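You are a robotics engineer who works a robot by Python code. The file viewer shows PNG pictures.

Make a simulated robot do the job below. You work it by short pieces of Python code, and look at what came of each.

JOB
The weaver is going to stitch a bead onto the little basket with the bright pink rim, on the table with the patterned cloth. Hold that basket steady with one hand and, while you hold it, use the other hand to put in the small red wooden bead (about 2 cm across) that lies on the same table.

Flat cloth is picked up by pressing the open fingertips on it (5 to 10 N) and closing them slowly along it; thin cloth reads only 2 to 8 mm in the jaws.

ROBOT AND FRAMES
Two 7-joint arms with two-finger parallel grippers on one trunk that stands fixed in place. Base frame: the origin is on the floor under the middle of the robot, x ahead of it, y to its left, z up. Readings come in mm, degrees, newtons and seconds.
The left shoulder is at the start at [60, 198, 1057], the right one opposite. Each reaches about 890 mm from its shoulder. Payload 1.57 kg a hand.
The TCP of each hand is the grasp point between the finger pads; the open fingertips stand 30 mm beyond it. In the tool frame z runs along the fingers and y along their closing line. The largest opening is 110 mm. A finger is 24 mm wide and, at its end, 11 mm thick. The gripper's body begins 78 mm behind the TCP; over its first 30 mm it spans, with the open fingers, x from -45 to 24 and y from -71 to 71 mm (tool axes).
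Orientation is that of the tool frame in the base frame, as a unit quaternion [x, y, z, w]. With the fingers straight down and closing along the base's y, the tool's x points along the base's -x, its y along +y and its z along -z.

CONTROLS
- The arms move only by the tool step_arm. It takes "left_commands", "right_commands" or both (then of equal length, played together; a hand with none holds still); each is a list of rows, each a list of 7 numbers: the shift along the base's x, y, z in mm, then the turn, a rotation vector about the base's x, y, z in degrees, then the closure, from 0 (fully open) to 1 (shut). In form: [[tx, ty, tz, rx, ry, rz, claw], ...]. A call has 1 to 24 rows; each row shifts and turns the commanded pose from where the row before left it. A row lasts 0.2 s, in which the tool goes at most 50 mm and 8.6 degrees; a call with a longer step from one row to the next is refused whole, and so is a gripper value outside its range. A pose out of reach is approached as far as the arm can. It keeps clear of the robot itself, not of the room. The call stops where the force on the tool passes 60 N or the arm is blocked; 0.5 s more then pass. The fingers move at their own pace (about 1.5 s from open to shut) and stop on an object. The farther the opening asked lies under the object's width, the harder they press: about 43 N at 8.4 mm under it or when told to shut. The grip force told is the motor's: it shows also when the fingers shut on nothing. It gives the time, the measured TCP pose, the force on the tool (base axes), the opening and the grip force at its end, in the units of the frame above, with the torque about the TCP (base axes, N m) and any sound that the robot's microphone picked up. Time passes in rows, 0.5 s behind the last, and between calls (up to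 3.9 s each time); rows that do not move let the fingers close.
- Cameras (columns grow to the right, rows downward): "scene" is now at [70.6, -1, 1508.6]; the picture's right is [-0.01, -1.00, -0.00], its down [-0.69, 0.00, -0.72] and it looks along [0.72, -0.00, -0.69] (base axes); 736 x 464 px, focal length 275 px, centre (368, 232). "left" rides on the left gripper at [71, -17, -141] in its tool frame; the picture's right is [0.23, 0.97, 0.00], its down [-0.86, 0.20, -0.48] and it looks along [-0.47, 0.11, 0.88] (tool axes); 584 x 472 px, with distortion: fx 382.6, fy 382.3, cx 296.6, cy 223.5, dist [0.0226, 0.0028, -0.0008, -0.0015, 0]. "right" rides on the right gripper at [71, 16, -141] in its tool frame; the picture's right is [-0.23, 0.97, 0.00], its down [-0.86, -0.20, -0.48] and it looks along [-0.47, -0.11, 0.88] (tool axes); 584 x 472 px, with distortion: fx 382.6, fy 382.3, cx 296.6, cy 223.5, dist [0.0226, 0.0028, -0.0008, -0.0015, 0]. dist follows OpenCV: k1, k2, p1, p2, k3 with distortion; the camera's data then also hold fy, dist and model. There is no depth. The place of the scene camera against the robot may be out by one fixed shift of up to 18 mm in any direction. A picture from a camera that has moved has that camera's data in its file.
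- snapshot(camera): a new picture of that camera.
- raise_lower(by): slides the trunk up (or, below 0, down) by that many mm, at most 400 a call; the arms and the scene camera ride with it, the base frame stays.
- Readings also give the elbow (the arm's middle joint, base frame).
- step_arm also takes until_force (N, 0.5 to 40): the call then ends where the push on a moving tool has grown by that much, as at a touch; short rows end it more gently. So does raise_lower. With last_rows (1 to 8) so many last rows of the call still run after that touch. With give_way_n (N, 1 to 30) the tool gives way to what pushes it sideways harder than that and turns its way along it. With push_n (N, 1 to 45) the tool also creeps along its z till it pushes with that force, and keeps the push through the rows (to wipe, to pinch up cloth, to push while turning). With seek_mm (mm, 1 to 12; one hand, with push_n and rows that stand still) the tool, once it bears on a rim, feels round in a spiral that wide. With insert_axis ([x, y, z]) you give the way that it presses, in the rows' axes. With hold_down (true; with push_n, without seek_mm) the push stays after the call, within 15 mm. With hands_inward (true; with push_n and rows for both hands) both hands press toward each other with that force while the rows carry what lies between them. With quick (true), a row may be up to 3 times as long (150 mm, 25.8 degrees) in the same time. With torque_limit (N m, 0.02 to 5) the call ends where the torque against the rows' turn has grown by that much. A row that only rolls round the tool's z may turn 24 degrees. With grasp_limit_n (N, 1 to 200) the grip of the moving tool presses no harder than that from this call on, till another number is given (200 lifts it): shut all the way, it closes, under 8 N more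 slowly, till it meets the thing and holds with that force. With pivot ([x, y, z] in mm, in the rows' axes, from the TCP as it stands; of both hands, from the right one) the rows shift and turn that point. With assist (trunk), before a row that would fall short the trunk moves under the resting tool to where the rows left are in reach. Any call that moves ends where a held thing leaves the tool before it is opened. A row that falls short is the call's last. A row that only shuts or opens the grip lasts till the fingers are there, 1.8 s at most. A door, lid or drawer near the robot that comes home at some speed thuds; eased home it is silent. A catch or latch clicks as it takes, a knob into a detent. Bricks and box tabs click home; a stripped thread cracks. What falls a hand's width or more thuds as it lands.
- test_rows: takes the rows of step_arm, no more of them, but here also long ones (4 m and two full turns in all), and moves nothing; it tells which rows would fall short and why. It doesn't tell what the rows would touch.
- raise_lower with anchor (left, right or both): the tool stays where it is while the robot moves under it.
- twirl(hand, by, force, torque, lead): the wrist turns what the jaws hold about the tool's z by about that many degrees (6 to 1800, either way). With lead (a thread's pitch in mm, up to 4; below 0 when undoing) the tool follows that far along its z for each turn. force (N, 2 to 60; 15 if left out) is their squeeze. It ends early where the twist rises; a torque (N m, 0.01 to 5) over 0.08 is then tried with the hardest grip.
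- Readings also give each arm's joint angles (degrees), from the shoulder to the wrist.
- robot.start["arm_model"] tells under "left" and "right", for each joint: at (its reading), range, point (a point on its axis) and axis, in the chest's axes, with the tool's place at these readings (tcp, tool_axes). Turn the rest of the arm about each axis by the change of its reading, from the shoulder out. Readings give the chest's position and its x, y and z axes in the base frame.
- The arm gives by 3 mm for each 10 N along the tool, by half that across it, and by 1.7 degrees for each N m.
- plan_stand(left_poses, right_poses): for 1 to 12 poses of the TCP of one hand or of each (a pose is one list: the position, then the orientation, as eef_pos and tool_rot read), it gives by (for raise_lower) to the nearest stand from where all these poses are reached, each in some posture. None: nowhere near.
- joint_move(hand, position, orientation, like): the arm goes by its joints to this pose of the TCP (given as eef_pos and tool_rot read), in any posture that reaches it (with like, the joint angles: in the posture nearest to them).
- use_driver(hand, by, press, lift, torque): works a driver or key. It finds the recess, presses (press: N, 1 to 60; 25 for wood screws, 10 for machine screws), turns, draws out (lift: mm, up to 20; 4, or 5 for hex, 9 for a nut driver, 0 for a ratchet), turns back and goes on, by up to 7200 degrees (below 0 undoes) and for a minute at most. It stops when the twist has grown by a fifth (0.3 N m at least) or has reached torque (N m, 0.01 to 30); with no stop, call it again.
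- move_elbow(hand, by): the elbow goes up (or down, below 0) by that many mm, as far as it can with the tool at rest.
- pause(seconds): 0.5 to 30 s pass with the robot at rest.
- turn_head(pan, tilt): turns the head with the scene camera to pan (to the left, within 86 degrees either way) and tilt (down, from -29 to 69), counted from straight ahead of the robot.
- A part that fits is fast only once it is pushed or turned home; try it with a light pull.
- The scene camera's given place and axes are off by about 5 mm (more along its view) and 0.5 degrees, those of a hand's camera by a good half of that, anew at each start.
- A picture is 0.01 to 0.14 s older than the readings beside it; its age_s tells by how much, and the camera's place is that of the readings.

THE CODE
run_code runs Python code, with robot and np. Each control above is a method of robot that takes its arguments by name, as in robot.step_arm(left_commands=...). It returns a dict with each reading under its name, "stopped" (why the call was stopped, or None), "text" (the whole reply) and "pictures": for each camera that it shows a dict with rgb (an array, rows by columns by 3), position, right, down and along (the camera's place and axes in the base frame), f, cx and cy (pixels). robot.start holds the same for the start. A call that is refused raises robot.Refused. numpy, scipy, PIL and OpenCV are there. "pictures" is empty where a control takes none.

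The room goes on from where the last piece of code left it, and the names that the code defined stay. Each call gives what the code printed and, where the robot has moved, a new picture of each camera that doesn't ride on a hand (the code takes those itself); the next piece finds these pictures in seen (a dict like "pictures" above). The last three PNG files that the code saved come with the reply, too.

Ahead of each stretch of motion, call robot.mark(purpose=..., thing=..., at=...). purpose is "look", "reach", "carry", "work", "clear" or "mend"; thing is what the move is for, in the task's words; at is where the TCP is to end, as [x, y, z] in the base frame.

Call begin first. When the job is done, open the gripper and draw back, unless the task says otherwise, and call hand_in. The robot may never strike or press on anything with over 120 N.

Request:
begin()

```text
The code runs in /workdir/runs/start0.
time: 0.0
left_eef_pos: [446.5, 119.7, 1049.8]
left_tool_rot: [0.0, 1.0, 0.0, 0.0]
left_force: [0.6, 0.2, -0.1]
left_torque: [0.01, -0.02, 0.02]
left_opening: 110.1
left_grip_force: 0.0
left_joint angles: [-37.4, 11.1, -17.3, 102.7, -16.1, 74.3, 25.6]
left_elbow: [142.6, 254.9, 1348.1]
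right_eef_pos: [532.7, -290.0, 1064.0]
right_tool_rot: [0.001, 1.0, 0.0, 0.0]
right_force: [0.6, -0.3, 0.7]
right_torque: [-0.02, -0.04, 0.0]
right_opening: 109.8
right_grip_force: 0.0
right_joint angles: [-15.1, 19.8, -20.0, 79.4, -13.5, 80.8, -1.5]
right_elbow: [194.7, -270.2, 1328.9]
trunk travel left (down, up): [-505.0, 85.0]
chest position: [2.3, -1.2, 1056.9]
chest axes: [[1.0, 0.0, -0.0016], [0.0, 1.0, 0.0003], [0.0016, -0.0003, 1.0]]
head pan, tilt: [-0.3, 43.5]
at 0 s; pictures: scene
```

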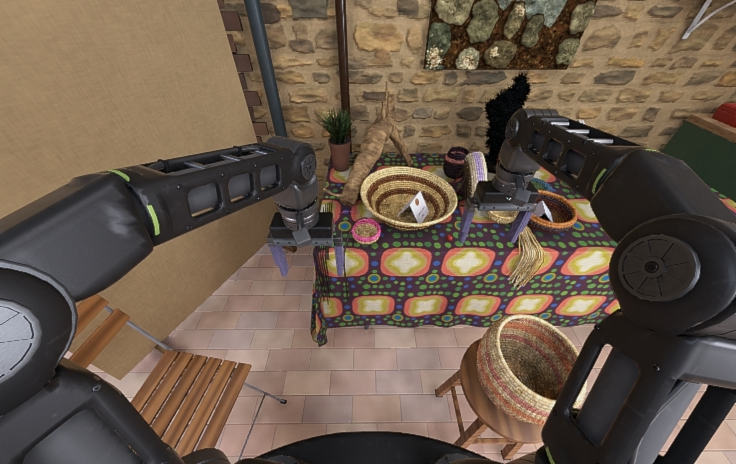

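```python
from PIL import Image
import cv2
print(robot.start.keys())
s=robot.snapshot(camera="scene")['pictures']['scene']
print({k:v for k,v in s.items() if k!='rgb'})
im=Image.fromarray(s['rgb']);im.crop((280,130,600,330)).resize((1280,800),Image.LANCZOS).save('a.png')
for h in ['left','right']:
    p=robot.snapshot(camera=h)['pictures'][h]
    print({k:v for k,v in p.items() if k!='rgb'})
    Image.fromarray(p['rgb']).resize((1168,944),Image.LANCZOS).save(h+'.png')
    globals()[h+'0']=p
print(robot.start['arm_model'])
```

```text
dict_keys(['stopped', 'text', 'time', 'left_eef_pos', 'left_tool_rot', 'left_force', 'left_torque', 'left_opening', 'left_grip_force', 'left_joint angles', 'left_elbow', 'right_eef_pos', 'right_tool_rot', 'right_force', 'right_torque', 'right_opening', 'right_grip_force', 'right_joint angles', 'right_elbow', 'trunk travel left (down, up)', 'chest position', 'chest axes', 'head pan, tilt', 'pictures', 'arm_model'])
{'position': array([ 7.0600e+01, -1.0000e+00,  1.5086e+03]), 'right': array([-5.4e-03, -1.0e+00, -3.0e-04]), 'down': array([-0.6889,  0.004 , -0.7248]), 'along': array([ 0.7248, -0.0037, -0.6889]), 'f': 275.2, 'cx': 368.0, 'cy': 232.0, 'age_s': 0.122}
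{'position': array([ 376. ,  103.4, 1191.8]), 'right': array([-0.2262,  0.9741,  0.0015]), 'down': array([0.8559, 0.198 , 0.4778]), 'along': array([ 0.4652,  0.1094, -0.8785]), 'f': 382.6, 'cx': 296.6, 'cy': 223.5, 'fy': 382.3, 'dist': array([ 0.0226,  0.0028, -0.0008, -0.0015,  0.    ]), 'model': 'radial', 'age_s': 0.117}
{'position': array([ 462. , -273.1, 1204.3]), 'right': array([ 2.266e-01,  9.740e-01, -2.000e-04]), 'down': array([ 0.8556, -0.1989,  0.4779]), 'along': array([ 0.4654, -0.1084, -0.8784]), 'f': 382.6, 'cx': 296.6, 'cy': 223.5, 'fy': 382.3, 'dist': array([ 0.0226,  0.0028, -0.0008, -0.0015,  0.    ]), 'model': 'radial', 'age_s': 0.12}
{'left': {'at': [-37.38, 11.15, -17.34, 102.68, -16.11, 74.33, 25.58], 'range': [[-129.0, 129.0], [-84.0, 118.0], [-147.0, 147.0], [2.0, 147.0], [-164.0, 164.0], [-81.0, 81.0], [-172.0, 172.0]], 'point': [[58.5, 143.7, -150.3], [58.3, 198.7, 0.3], [72.4, 219.7, 89.2], [138.5, 255.0, 294.5], [244.4, 215.4, 299.2], [442.4, 120.8, 238.2], [442.6, 120.8, 168.2]], 'axis': [[-0.0015, 0.3432, 0.9393], [0.6075, 0.7464, -0.2717], [-0.1521, -0.2265, -0.9621], [0.3476, 0.899, -0.2666], [-0.8693, 0.4155, 0.2678], [0.4315, 0.9021, 0.0009], [-0.0025, 0.0003, 1.0]], 'slides': [False, False, False, False, False, False, False], 'tcp': [443.0, 120.7, -4.8], 'tool_axes': [[-1.0, -0.0003, -0.0025], [-0.0003, 1.0, -0.0003], [0.0025, -0.0003, -1.0]]}, 'right': {'at': [-15.15, 19.8, -19.96, 79.42, -13.55, 80.75, -1.53], 'range': [[-129.0, 129.0], [-84.0, 118.0], [-147.0, 147.0], [2.0, 147.0], [-164.0, 164.0], [-81.0, 81.0], [-172.0, 172.0]], 'point': [[58.5, -143.2, -150.2], [58.3, -198.1, 0.4], [88.4, -220.2, 84.9], [192.6, -271.2, 270.2], [303.7, -282.7, 287.9], [528.6, -289.0, 252.0], [528.8, -289.0, 182.0]], 'axis': [[0.0015, 0.3426, -0.9395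], [-0.2618, 0.9068, 0.3303], [0.3255, -0.2392, 0.9148], [0.064, 0.9708, 0.2311], [0.9871, -0.0276, -0.1577], [0.0279, 0.9996, -0.0003], [0.003, -0.0003, -1.0]], 'slides': [False, False, False, False, False, False, False], 'tcp': [529.3, -289.1, 9.0], 'tool_axes': [[-1.0, 0.0012, -0.003], [0.0012, 1.0, -0.0003], [0.003, -0.0003, -1.0]]}}
at 0 s; pictures: a.png, left.png, right.png
```

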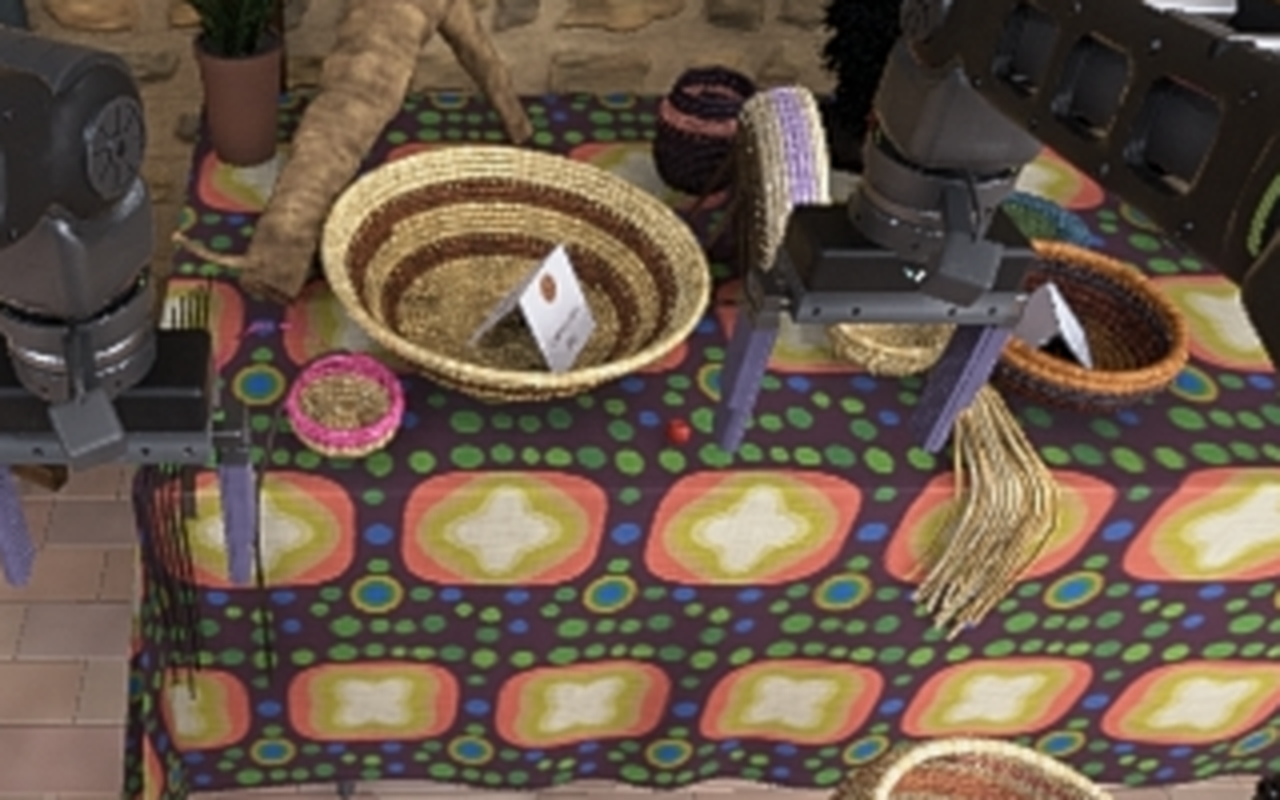

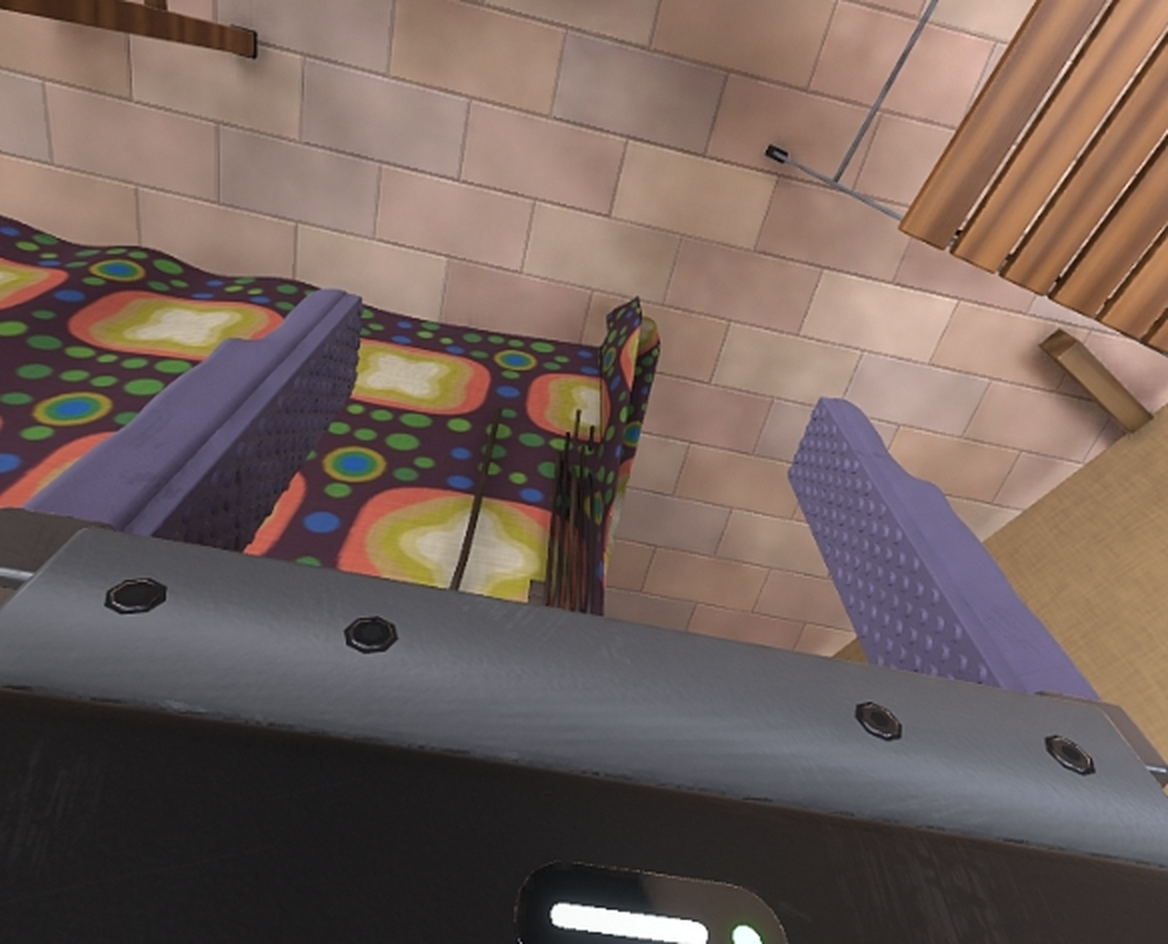

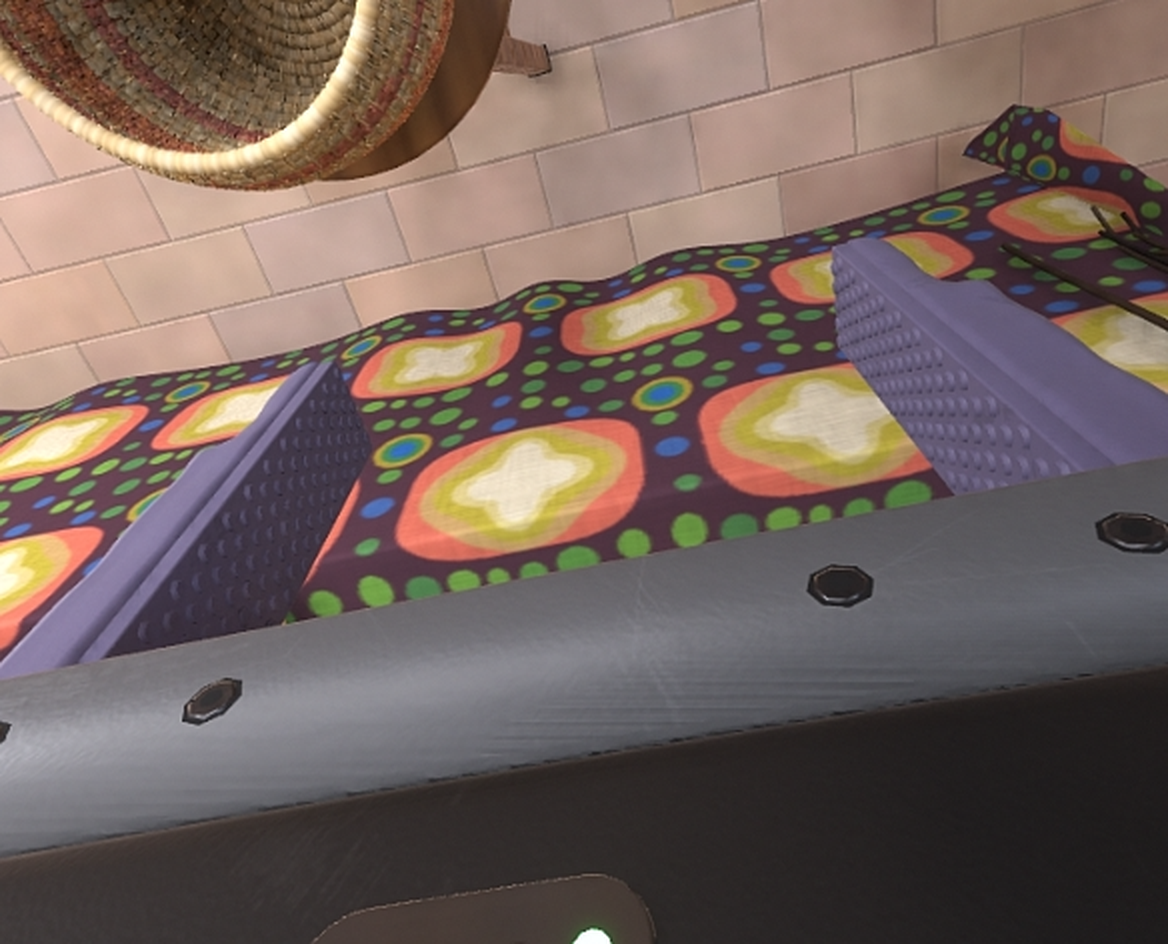

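```python
from scipy.spatial.transform import Rotation as R
np.set_printoptions(precision=1,suppress=True)
def ray(p,u,v):
    if 'dist' in p:
        K=np.array([[p['f'],0,p['cx']],[0,p['fy'],p['cy']],[0,0,1]])
        x,y=cv2.undistortPoints(np.array([[[u,v]]],float),K,np.array(p['dist']))[0,0]
    else: x=(u-p['cx'])/p['f'];y=(v-p['cy'])/p['f']
    d=p['along']+x*p['right']+y*p['down'];return np.array(p['position']),d/np.linalg.norm(d)
def onz(p,u,v,z):
    o,d=ray(p,u,v);return o+d*(z-o[2])/d[2]
def proj(p,X):
    X=np.atleast_2d(X)-p['position'];c=np.stack([X@p['right'],X@p['down'],X@p['along']],1)
    K=np.array([[p['f'],0,p['cx']],[0,p.get('fy',p['f']),p['cy']],[0,0,1]])
    return cv2.projectPoints(c,np.zeros(3),np.zeros(3),K,np.array(p.get('dist',np.zeros(5)),float))[0][:,0]
def tri(*obs):
    A=np.zeros((3,3));b=np.zeros(3);rs=[ray(*o) for o in obs]
    for o,d in rs:
        M=np.eye(3)-np.outer(d,d);A+=M;b+=M@o
    X=np.linalg.solve(A,b)
    return X,[round(float(np.linalg.norm(np.cross(X-o,d))),1) for o,d in rs]
def crop(p,box,k,name):
    Image.fromarray(p['rgb']).crop(box).resize(((box[2]-box[0])*k,(box[3]-box[1])*k),Image.BICUBIC).save(name)
S=lambda u,v:(s,280+(u+.5)/4-.5,130+(v+.5)/4-.5)
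for a,b in [((627,495),(686,482)),((627,533),(672,446)),((610,593),(663,394)),((841,592),(401,451)),((628,462),(688,529)),((722,460),(577,558)),((874,532),(377,507)),((930,460),(324,604))]:
    print(tri(S(*a),(right0,b[0]/2-.25,b[1]/2-.25)))
for a,b in [((376,593),(354,464)),((376,532),(321,523)),((273,751),(514,360))]:
    print(tri(S(*a),(left0,b[0]/2-.25,b[1]/2-.25)))
crop(s,(330,195,470,265),9,'a.png')
Image.fromarray(s['rgb']).resize((1472,928),Image.LANCZOS).save('b.png')
```

```text
(array([ 765.9, -268.7,  726. ]), [7.6, 7.6])
(array([ 756.5, -274. ,  683.1]), [6.6, 6.6])
(array([ 754.5, -272.7,  590.4]), [6.9, 6.9])
(array([ 748.6, -508.3,  602.5]), [8.5, 8.5])
(array([ 803.1, -274.8,  732.2]), [7.3, 7.3])
(array([ 798.6, -361.1,  743.5]), [4.1, 4.1])
(array([ 740.5, -502.6,  707.6]), [6.3, 6.3])
(array([ 768.2, -537.3,  778.4]), [3.1, 3.1])
(array([755.6, -27.1, 598.1]), [0.7, 0.7])
(array([750.6, -25.5, 699. ]), [1.4, 1.4])
(array([748.3,  91. , 300.1]), [1.8, 1.8])
at 0 s; pictures: a.png, b.png
```

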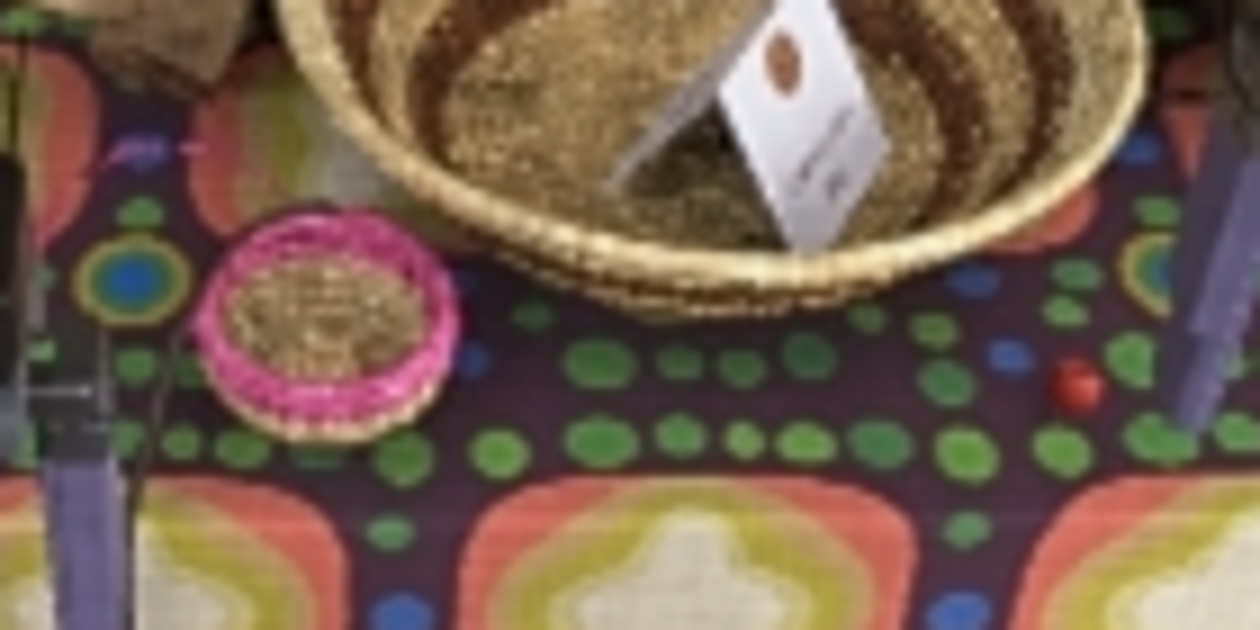

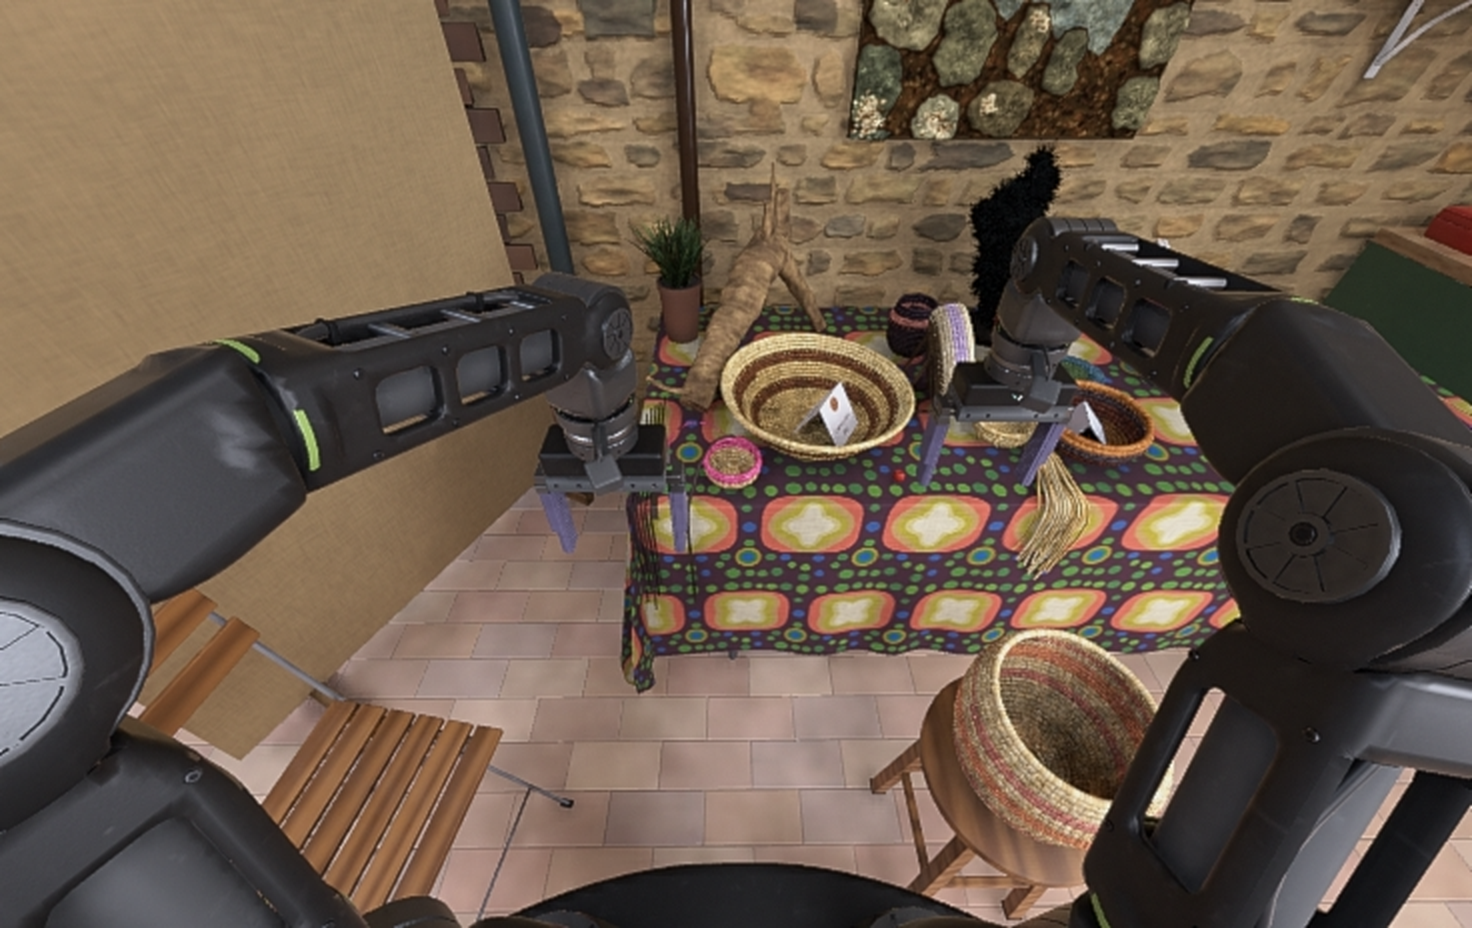

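```python
S9=lambda u,v:(s,330+(u+.5)/9-.5,195+(v+.5)/9-.5)
for z in (745,755,765): print('bead',onz(*S9(1078,386),z))
for z in (775,785,795): print('rim',onz(*S9(198,312),z),onz(*S9(460,312),z),onz(*S9(330,213),z))
def ori(head,tilt,roll=0,lean=0):
    return R.from_euler('z',head,degrees=True)*R.from_euler('x',lean,degrees=True)*R.from_euler('y',-tilt,degrees=True)*R.from_quat([0,1,0,0])*R.from_euler('z',roll,degrees=True)
print(ori(-25,50).as_matrix().round(2).tolist())
P=lambda p,r:list(map(float,p))+list(map(float,r.as_quat()))
for tl,tr in [(45,40),(50,45),(55,50),(60,55)]:
    r=robot.plan_stand(left_poses=[P([846,53,790],ori(-25,tl))],right_poses=[P([820,-330,768],ori(-5,tr)),P([825,-8,785],ori(30,tr))])
    print(tl,tr,r['text'])
```

```text
bead [ 841.  -325.8  745. ]
bead [ 830.9 -321.5  755. ]
bead [ 820.8 -317.3  765. ]
rim [858.6  59.3 775. ] [857.9 -54.6 775. ] [924.2   1.9 775. ]
rim [847.8  58.5 785. ] [847.2 -53.8 785. ] [912.5   1.8 785. ]
rim [837.1  57.6 795. ] [836.5 -53.1 795. ] [900.9   1.8 795. ]
[[-0.58, 0.42, 0.69], [0.27, 0.91, -0.32], [-0.77, 0.0, -0.64]]
45 40 by: None
50 45 by: None
55 50 by: -100.0
60 55 by: -100.0
at 0 s; pictures: scene
```

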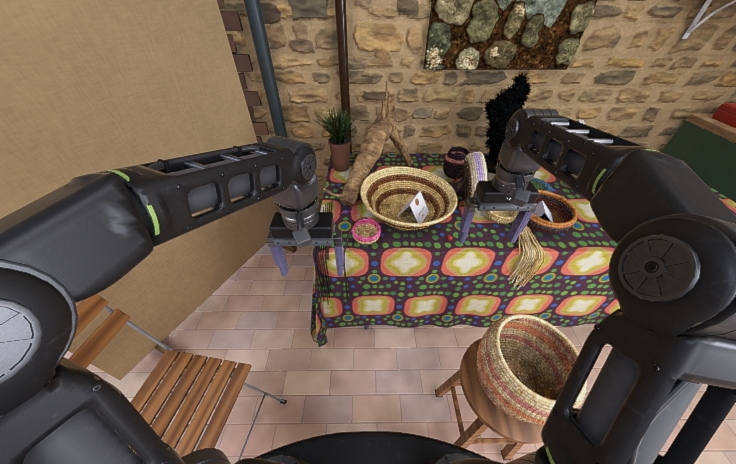

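```python
sh={'left':np.array([60.6,197.5,957]),'right':np.array([60.6,-199.3,957])}
def wd(h,p,r): 
    w=np.array(p)-243*r.as_matrix()[:,2];return round(float(np.linalg.norm(w-sh[h])))
for nm,h,p,hd in [('L','left',[846,53,790],-25),('L0','left',[836,53,790],0),('bead','right',[820,-325,768],-8),('drop','right',[825,-8,785],30),('drop15','right',[825,-8,785],15)]:
    print(nm,[(t,wd(h,p,ori(hd,t)),robot.plan_stand(**{h+'_poses':[P(p,ori(hd,t))]})['by']) for t in (30,35,40,45,50,55,60,70)])
```

```text
L [(30, 683, None), (35, 665, None), (40, 649, None), (45, 634, None), (50, 620, None), (55, 609, -100.0), (60, 599, -100.0), (70, 586, -200.0)]
L0 [(30, 671, None), (35, 653, None), (40, 636, None), (45, 621, None), (50, 607, -100.0), (55, 595, -100.0), (60, 585, -100.0), (70, 572, -200.0)]
bead [(30, 649, None), (35, 630, None), (40, 614, -100.0), (45, 598, -100.0), (50, 585, -100.0), (55, 573, -100.0), (60, 563, -100.0), (70, 552, -200.0)]
drop [(30, 673, None), (35, 656, None), (40, 639, None), (45, 625, None), (50, 611, -100.0), (55, 600, -100.0), (60, 591, -100.0), (70, 579, -200.0)]
drop15 [(30, 668, None), (35, 649, None), (40, 632, None), (45, 616, None), (50, 602, -100.0), (55, 590, -100.0), (60, 580, -100.0), (70, 567, -200.0)]
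at 0 s; pictures: scene
```

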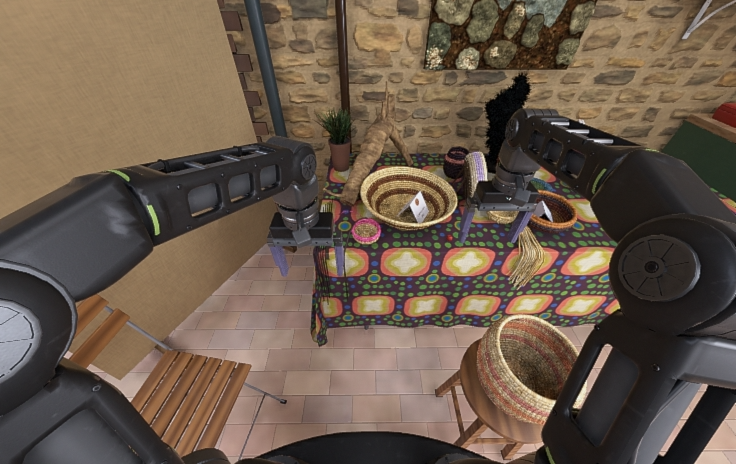

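```python
st=robot.start
def T(st,h): return np.array(st[h+'_eef_pos'],float),R.from_quat(st[h+'_tool_rot'])
def overlay(p,box,k,polys,name,rot=False):
    im=np.array(Image.fromarray(p['rgb']).crop(box).resize(((box[2]-box[0])*k,(box[3]-box[1])*k),Image.BICUBIC))
    for pts,c in polys:
        uv=(proj(p,np.array(pts,float))-box[:2]+.5)*k-.5
        cv2.polylines(im,[uv.round().astype(np.int32)],False,c,1,cv2.LINE_AA)
    if rot: im=im[::-1,::-1]
    Image.fromarray(im).save(name)
def boxedges(pos,r,b,c):
    import itertools
    V=list(itertools.product(*b));o=[]
    for i in range(8):
        for j in range(i):
            if sum(a!=bb for a,bb in zip(V[i],V[j]))==1:o.append((pos+r.apply([V[i],V[j]]),c))
    return o
pl=[]
for h in('left','right'):
    pos,r=T(st,h)
    pl+=boxedges(pos,r,[(-45,24),(-62,62),(-108,-78)],(0,255,0))
    pl+=boxedges(pos,r,[(-12,12),(55,66),(-78,30)],(255,0,0))+boxedges(pos,r,[(-12,12),(-66,-55),(-78,30)],(255,0,0))
overlay(s,(250,130,370,290),6,pl,'a.png');overlay(s,(445,100,565,260),6,pl,'b.png')
crop(s,(250,100,570,290),4,'c.png')
```

```text
at 0 s; pictures: a.png, b.png, c.png
```

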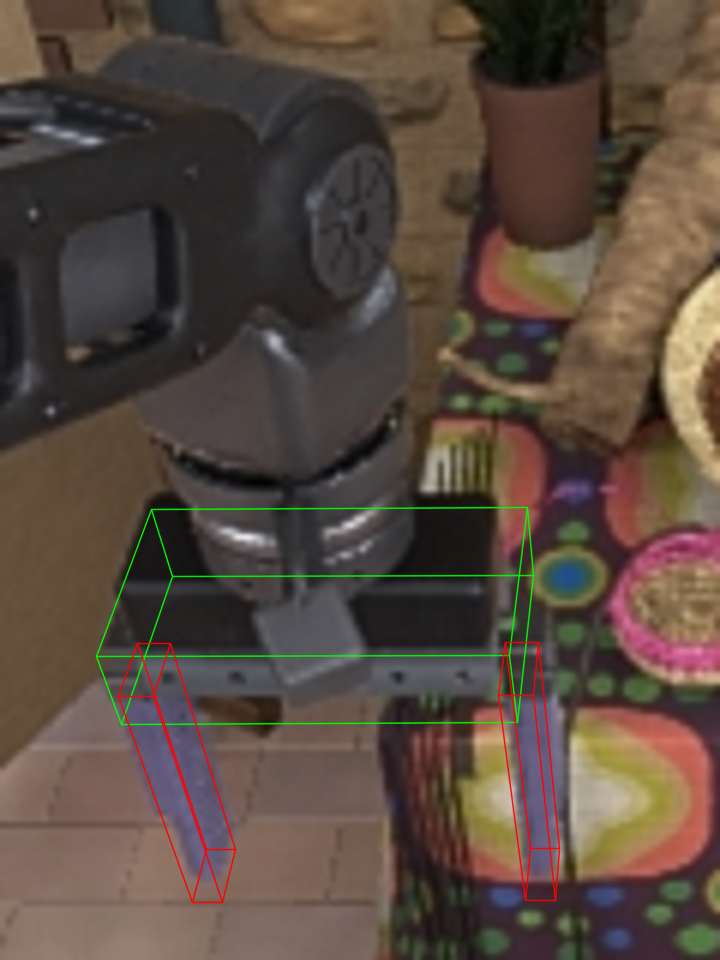

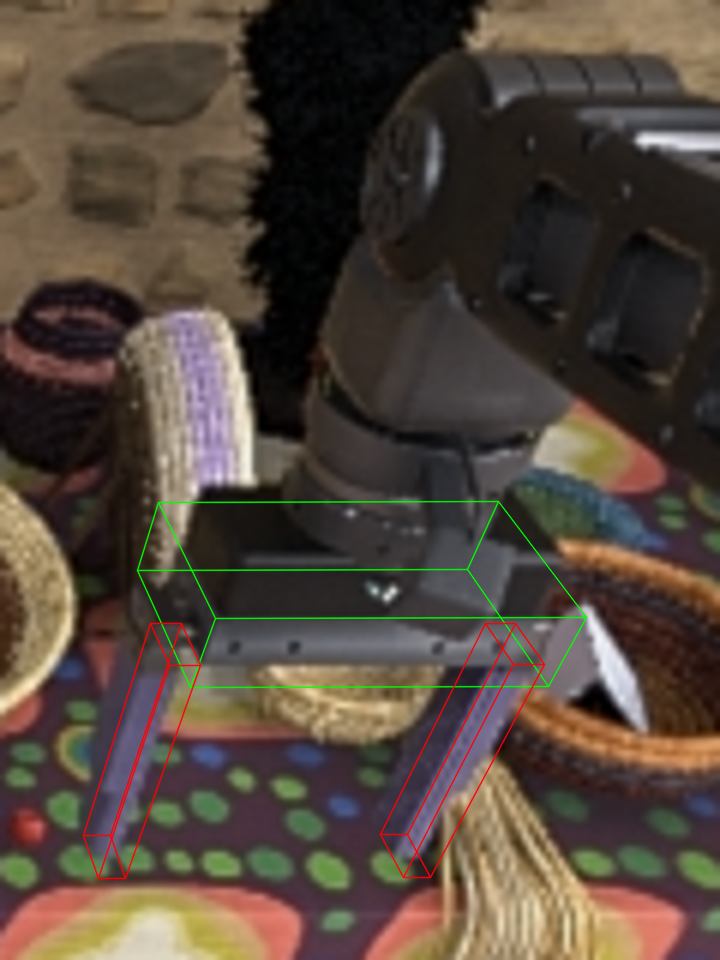

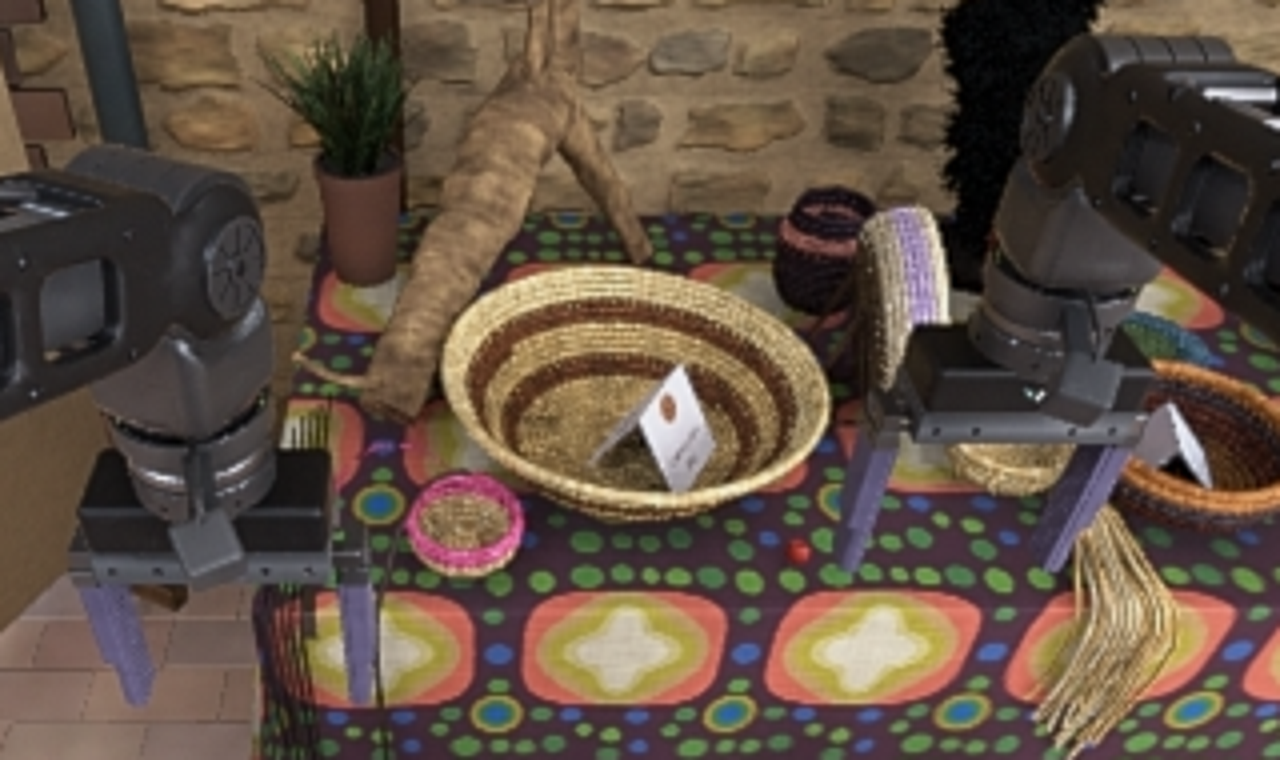

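```python
robot.mark(purpose="reach",thing="little basket with the bright pink rim",at=[446,120,930])
st=robot.raise_lower(by=-120);print(st['text'])
s1=robot.snapshot(camera="scene")['pictures']['scene']
print({k:v for k,v in s1.items() if k!='rgb'})
crop(s1,(330,170,470,240),9,'a.png')
```

```text
time: 2.0
left_eef_pos: [446.3, 119.8, 930.9]
left_tool_rot: [0.0, 1.0, 0.0, -0.001]
left_force: [0.0, 0.0, -0.5]
left_torque: [0.0, -0.01, -0.01]
left_opening: 110.1
left_grip_force: 0.0
left_joint angles: [-37.6, 11.2, -17.6, 102.5, -16.0, 74.5, 25.5]
left_elbow: [140.7, 254.3, 1230.7]
right_eef_pos: [532.2, -290.7, 942.9]
right_tool_rot: [0.001, 1.0, 0.0, 0.0]
right_force: [0.1, -0.3, 0.0]
right_torque: [-0.02, 0.0, 0.02]
right_opening: 109.8
right_grip_force: 0.0
right_joint angles: [-15.2, 19.8, -19.9, 79.3, -13.5, 80.9, -1.5]
right_elbow: [193.6, -272.6, 1207.5]
trunk travel left (down, up): [-385.0, 205.0]
chest position: [0.8, 0.1, 936.0]
chest axes: [[1.0, 0.0, -0.0015], [0.0, 1.0, 0.0003], [0.0015, -0.0003, 1.0]]
head pan, tilt: [-0.3, 43.5]
{'position': array([  70.3,   -1. , 1388.5]), 'right': array([-0., -1., -0.]), 'down': array([-0.7,  0. , -0.7]), 'along': array([ 0.7, -0. , -0.7]), 'f': 275.2, 'cx': 368.0, 'cy': 232.0, 'age_s': 0.12}
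at 2 s; pictures: scene, a.png
```

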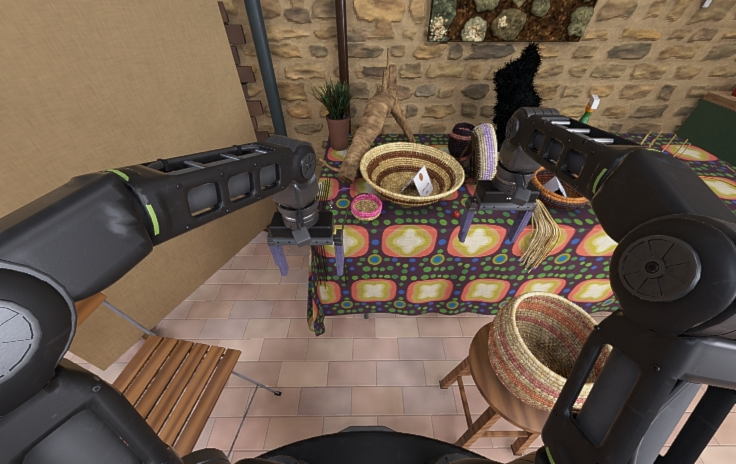

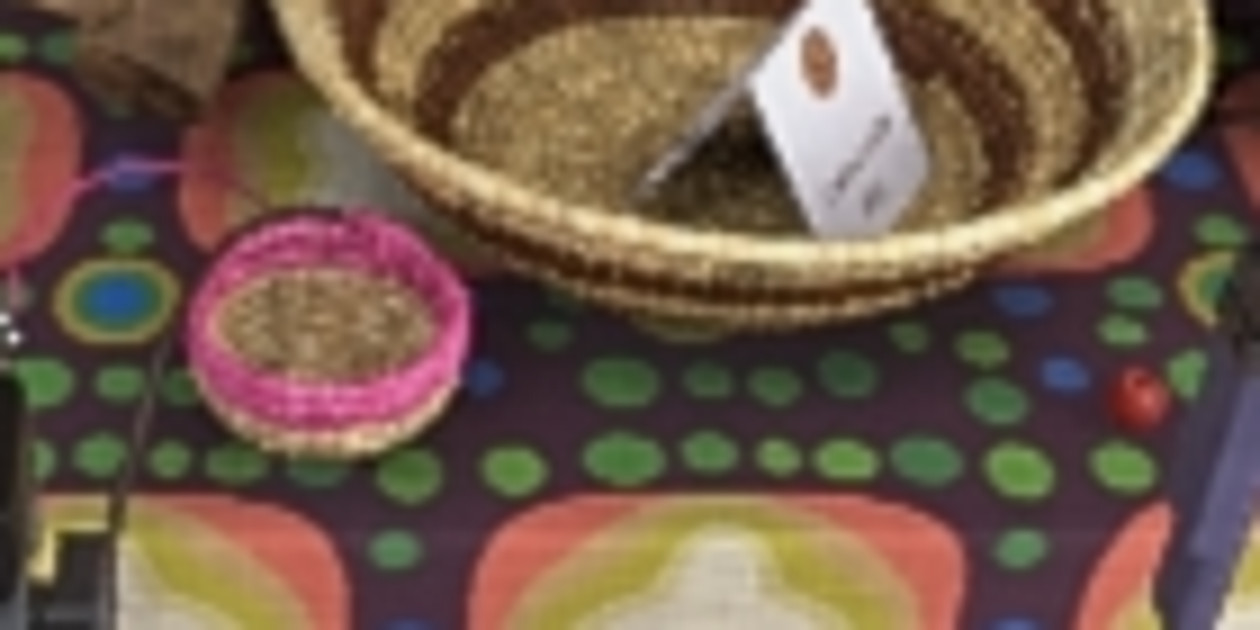

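```python
S19=lambda u,v:(s1,330+(u+.5)/9-.5,170+(v+.5)/9-.5)
for nm,a,b in [('bead',(1078,386),(1138,400)),('dot',(500,453),(513,470)),('dot',(968,455),(1020,470)),('dot',(133,281),(117,298)),('dot',(1008,357),(1066,374)),('dot',(601,441),(624,458)),('rimL',(198,312),(188,318)),('rimR',(460,312),(472,318)),('rimFar',(330,213),(330,215)),('bigNear',(775,272),(805,255))]:
    print(nm,tri(S9(*a),S19(*b)))
from scipy.optimize import least_squares
def circ(pts):
    pts=np.array(pts);f=least_squares(lambda q:np.linalg.norm(pts[:,:2]-q[:2],axis=1)-q[2],[*pts[:,:2].mean(0),100]);return f.x,f.fun
for z in (810,830,850):
    print(z,circ([onz(*S(u,v),z) for u,v in [(322,250),(345,190),(400,157),(480,145),(570,157),(660,200),(710,285),(690,335),(630,372),(550,386),(470,375),(390,342),(340,298)]]))
```

```text
bead (array([ 841.9, -326.2,  744.1]), [0.0, 0.0])
dot (array([814.5, -71.7, 731.7]), [0.1, 0.1])
dot (array([ 806. , -272.1,  738.2]), [0.0, 0.0])
dot (array([917.5,  92.8, 739.8]), [0.1, 0.1])
dot (array([ 865. , -301.9,  739.2]), [1.0, 1.0])
dot (array([ 820.5, -116.2,  732.7]), [0.4, 0.4])
rimL (array([860.2,  58.9, 773.5]), [0.5, 0.5])
rimR (array([858.7, -55.2, 774.2]), [0.5, 0.5])
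rimFar (array([903.4,   1.5, 792.8]), [0.3, 0.3])
bigNear (array([ 813.1, -176.6,  838.4]), [1.6, 1.6])
810 (array([1058.4, -179.3,  214.3]), array([ -6.8,   3.4,   9.8,   5.9,  -3.1, -10.3,  -4.4,   3.1,   7.1,
         7.7,   1. ,  -5.5,  -8. ]))
830 (array([1030.1, -174.2,  208.1]), array([ -6.6,   3.3,   9.5,   5.7,  -3. , -10. ,  -4.3,   3.1,   6.9,
         7.5,   1. ,  -5.3,  -7.7]))
850 (array([1001.9, -169.1,  202. ]), array([-6.4,  3.2,  9.2,  5.6, -3. , -9.7, -4.2,  3. ,  6.7,  7.3,  1. ,
       -5.2, -7.5]))
at 2 s; pictures: none, as the robot has not moved
```

```python
def row_to(h,p,r,c=0.6,st_=None):
    p0,r0=T(st_ or st,h)
    return [*map(float,np.array(p)-p0),*map(float,(r*r0.inv()).as_rotvec(degrees=True)),c]
sh={'left':np.array([59.1,198.8,936]),'right':np.array([59.1,-198,936])}
for h,p,hd in [('left',[860,55,785],-25),('right',[840,-8,785],30)]:
  for t in (45,50,55,60,65):
    r=robot.test_rows(**{h+'_commands':[row_to(h,p,ori(hd,t))]})
    print(h,t,wd(h,p,ori(hd,t)),r['text'])
```

```text
left 45 649 every row is in reach
left 50 636 every row is in reach
left 55 623 every row is in reach
left 60 613 every row is in reach
left 65 605 every row is in reach
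right 45 641 every row is in reach
right 50 627 every row is in reach
right 55 615 every row is in reach
right 60 605 every row is in reach
right 65 598 every row is in reach
at 2 s; pictures: scene
```

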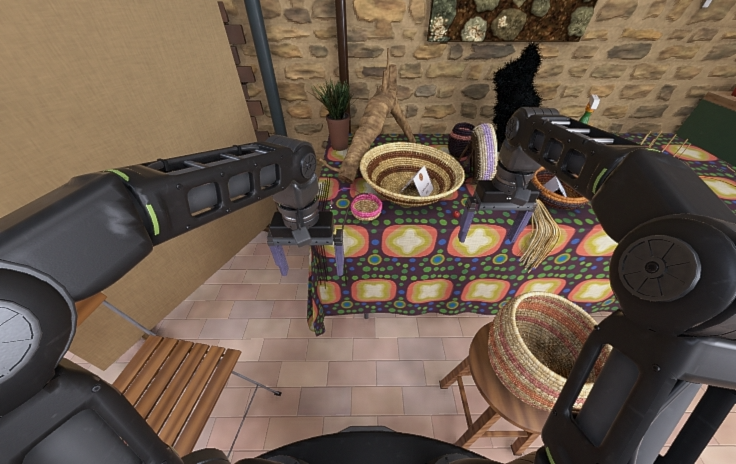

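```python
from scipy.spatial import cKDTree
import itertools
def boxpts(b,d=6):
    ax=[np.linspace(lo,hi,max(2,int((hi-lo)/d)+1)) for lo,hi in b]
    G=np.array(np.meshgrid(*ax,indexing='ij')).reshape(3,-1).T
    m=np.zeros(len(G),bool)
    for i,(lo,hi) in enumerate(b): m|=(G[:,i]==lo)|(G[:,i]==hi)
    return G[m]
def cyl(r,z0,z1):
    return np.array([[r*np.cos(a),r*np.sin(a),z] for a in np.linspace(0,6.28,36) for z in np.arange(z0,z1+1,8)])
def fingers(g): return np.vstack([boxpts([(-12,12),(g/2,g/2+12),(-78,30)],3),boxpts([(-12,12),(-g/2-12,-g/2),(-78,30)],3)])
def body(h):
    cy=-17 if h=='left' else 16
    return np.vstack([boxpts([(-45,24),(-60,60),(-125,-78)]),cyl(38,-200,-125),cyl(52,-285,-200),boxpts([(35,92),(cy-20,cy+20),(-175,-130)])])
BL,BR=body('left'),body('right')
an=np.linspace(0,2*np.pi,240)
bowl=np.vstack([np.c_[1020+r*np.cos(an),-173+r*np.sin(an),0*an+z] for r,z in [(212,842),(208,830),(195,810),(180,790),(165,770),(140,745)]]);tb=cKDTree(bowl)
C=np.array([855,2,783.])
def leftpose(hd,t,lean=0,dep=17,rad=51):
    r=ori(hd,t,0,lean);M=r.as_matrix()
    g=C+rad*np.array([-np.sin(np.radians(hd)),np.cos(np.radians(hd)),0])
    fw=np.array([np.cos(np.radians(hd)),np.sin(np.radians(hd)),0])
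    tip=g+fw*10+[0,0,-dep+8]
    return tip-30*M[:,2],r
for hl,tl in [(-15,55),(-25,60),(-30,60),(-35,62),(-40,65),(-40,70)]:
    pL,rL=leftpose(hl,tl);tL=cKDTree(pL+rL.apply(np.vstack([BL,fingers(12)])))
    print('L',hl,tl,pL,wd('left',pL,rL))
    for hr,tr,ro in [(25,52,0),(35,55,0),(40,58,0),(25,52,45),(25,52,-45),(35,55,30),(35,55,-30),(30,54,80),(30,54,-80)]:
        rR=ori(hr,tr,ro);pR=C+[-3,-12,-3]-20*rR.as_matrix()[:,2]
        Q=pR+rR.apply(np.vstack([BR,fingers(30)]))
        print('    R',hr,tr,ro,wd('right',pR,rR),'hands',round(tL.query(Q)[0].min()),'bowl',round(tb.query(Q)[0].min()))
```

```text
L -15 55 [854.1  55.  791.2] 610
    R 25 52 0 613 hands 1 bowl 11
    R 35 55 0 620 hands 8 bowl 2
    R 40 58 0 624 hands 18 bowl 2
    R 25 52 45 613 hands 3 bowl 11
    R 25 52 -45 613 hands 3 bowl 17
    R 35 55 30 620 hands 17 bowl 1
    R 35 55 -30 620 hands 13 bowl 3
    R 30 54 80 614 hands 14 bowl 16
    R 30 54 -80 614 hands 12 bowl 18
L -25 60 [862.1  55.  789. ] 615
    R 25 52 0 613 hands 4 bowl 11
    R 35 55 0 620 hands 19 bowl 2
    R 40 58 0 624 hands 20 bowl 2
    R 25 52 45 613 hands 13 bowl 11
    R 25 52 -45 613 hands 20 bowl 17
    R 35 55 30 620 hands 18 bowl 1
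    R 35 55 -30 620 hands 25 bowl 3
    R 30 54 80 614 hands 17 bowl 16
    R 30 54 -80 614 hands 22 bowl 18
L -30 60 [866.7  54.2 789. ] 627
    R 25 52 0 613 hands 9 bowl 11
    R 35 55 0 620 hands 20 bowl 2
    R 40 58 0 624 hands 22 bowl 2
    R 25 52 45 613 hands 17 bowl 11
    R 25 52 -45 613 hands 28 bowl 17
    R 35 55 30 620 hands 18 bowl 1
    R 35 55 -30 620 hands 27 bowl 3
    R 30 54 80 614 hands 17 bowl 16
    R 30 54 -80 614 hands 21 bowl 18
L -35 62 [870.7  53.2 788.1] 637
    R 25 52 0 613 hands 17 bowl 11
    R 35 55 0 620 hands 21 bowl 2
    R 40 58 0 624 hands 23 bowl 2
    R 25 52 45 613 hands 18 bowl 11
    R 25 52 -45 613 hands 29 bowl 17
    R 35 55 30 620 hands 18 bowl 1
    R 35 55 -30 620 hands 29 bowl 3
    R 30 54 80 614 hands 17 bowl 16
    R 30 54 -80 614 hands 21 bowl 18
L -40 65 [874.6  52.1 786.7] 649
    R 25 52 0 613 hands 19 bowl 11
    R 35 55 0 620 hands 23 bowl 2
    R 40 58 0 624 hands 25 bowl 2
    R 25 52 45 613 hands 18 bowl 11
    R 25 52 -45 613 hands 28 bowl 17
    R 35 55 30 620 hands 19 bowl 1
    R 35 55 -30 620 hands 28 bowl 3
    R 30 54 80 614 hands 17 bowl 16
    R 30 54 -80 614 hands 20 bowl 18
L -40 70 [873.8  52.8 784.3] 643
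    R 25 52 0 613 hands 19 bowl 11
    R 35 55 0 620 hands 23 bowl 2
    R 40 58 0 624 hands 25 bowl 2
    R 25 52 45 613 hands 18 bowl 11
    R 25 52 -45 613 hands 28 bowl 17
    R 35 55 30 620 hands 19 bowl 1
    R 35 55 -30 620 hands 28 bowl 3
    R 30 54 80 614 hands 18 bowl 16
    R 30 54 -80 614 hands 20 bowl 18
at 2 s; pictures: none, as the robot has not moved
```

```python
def on_tool_plane(p,pos,r,u,v,y):
    o,d=ray(p,u,v);o=r.inv().apply(o-pos);d=r.inv().apply(d);return o+d*(y-o[1])/d[1]
pos,r=T(robot.start,'left')
print([on_tool_plane(left0,pos,r,u/2,v/2,55) for u,v in [(822,400),(805,425),(789,472),(870,663),(1005,688),(900,520)]])
print([on_tool_plane(left0,pos,r,u/2,v/2,-55) for u,v in [(358,298),(361,330),(356,385),(245,550),(150,538)]])
from scipy.spatial.transform import Slerp
from scipy.interpolate import CubicSpline
cmd={h:list(T(st,h))+[0.0] for h in('left','right')}
def path(h,pts,r1,c1,n,ease=True):
    p0,r0,c0=cmd[h];pts=np.vstack([p0,np.atleast_2d(pts)]).astype(float)
    L=np.r_[0,np.cumsum(np.linalg.norm(np.diff(pts,axis=0),axis=1)+1e-6)];L/=L[-1]
    t=np.linspace(0,1,n+1);u=(.75*(3*t**2-2*t**3)+.25*t) if ease else t;u=np.clip(u,0,1)
    X=CubicSpline(L,pts,bc_type='natural')(u);Rs=Slerp([0,1],R.concatenate([r0,r1]))(u)
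    rows=[[*map(float,X[i+1]-X[i]),*map(float,(Rs[i+1]*Rs[i].inv()).as_rotvec(degrees=True)),float(c0+(c1-c0)*min(1,1.4*t[i+1]))] for i in range(n)]
    return rows,X,Rs
def run(**kw):
    global st
    st=robot.step_arm(**kw)
    for h in('left','right'):
        rows=kw.get(h+'_commands')
        if rows:
            if st['stopped']: cmd[h]=list(T(st,h))+[rows[-1][6]]
            else:
                for w in rows: cmd[h]=[cmd[h][0]+w[:3],R.from_rotvec(w[3:6],degrees=True)*cmd[h][1],w[6]]
    print(st['stopped']);print(st['text'])
def snap(h): return robot.snapshot(camera=h)['pictures'][h]
def show(p,name): Image.fromarray(p['rgb'][::-1,::-1]).resize((1168,944),Image.LANCZOS).save(name)
preL=[795,91,848];preR=[772,-318,835]
rl,_,_=path('left',preL,ori(-28,60),1-42/110,14);rr,_,_=path('right',preR,ori(-5,41),1-48/110,14)
print(robot.test_rows(left_commands=rl,right_commands=rr)['text'])
robot.mark(purpose="reach",thing="little basket with the bright pink rim (left hand) and small red wooden bead (right hand)",at=preL)
run(left_commands=rl,right_commands=rr)
l1,r1,s2=snap('left'),snap('right'),snap('scene');st1=st
show(l1,'left.png');show(r1,'right.png')
```

```text
[array([ 7.1, 55. , 24.6]), array([-1.7, 55. , 28.4]), array([-14.5,  55. ,  26.5]), array([-15.7,  55. , -39.4]), array([  7.5,  55. , -67.1]), array([  7.7,  55. , -27.5])]
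[array([  7.7, -55. ,  23.7]), array([ -2. , -55. ,  29.3]), array([-16.5, -55. ,  29.2]), array([-16.3, -55. , -38.3]), array([  7.2, -55. , -67.2])]
every row is in reach
None
time: 5.8
left_eef_pos: [793.7, 93.2, 846.9]
left_tool_rot: [0.208, 0.841, -0.119, 0.486]
left_force: [0.6, -0.3, -0.4]
left_torque: [0.0, 0.0, -0.04]
left_opening: 42.5
left_grip_force: 0.0
left_joint angles: [12.4, 48.5, 22.5, 77.6, -7.9, 5.2, -35.2]
left_elbow: [308.3, 299.4, 1091.3]
right_eef_pos: [772.6, -317.1, 836.9]
right_tool_rot: [0.041, 0.936, -0.014, 0.348]
right_force: [0.3, 0.3, -0.4]
right_torque: [0.01, -0.01, 0.01]
right_opening: 47.6
right_grip_force: 0.1
right_joint angles: [-3.0, 42.2, -16.8, 70.8, -8.2, 24.2, -1.6]
right_elbow: [292.3, -266.9, 1131.3]
left joints allow a turn about the tool's z of: [190.0, -270.0]
right joints allow a turn about the tool's z of: [210.0, -200.0]
trunk travel left (down, up): [-385.0, 205.0]
chest position: [2.8, -0.1, 936.7]
chest axes: [[1.0, 0.0, -0.0025], [0.0, 1.0, 0.0002], [0.0025, -0.0002, 1.0]]
head pan, tilt: [-0.3, 43.5]
at 6 s; pictures: scene, left.png, right.png
```

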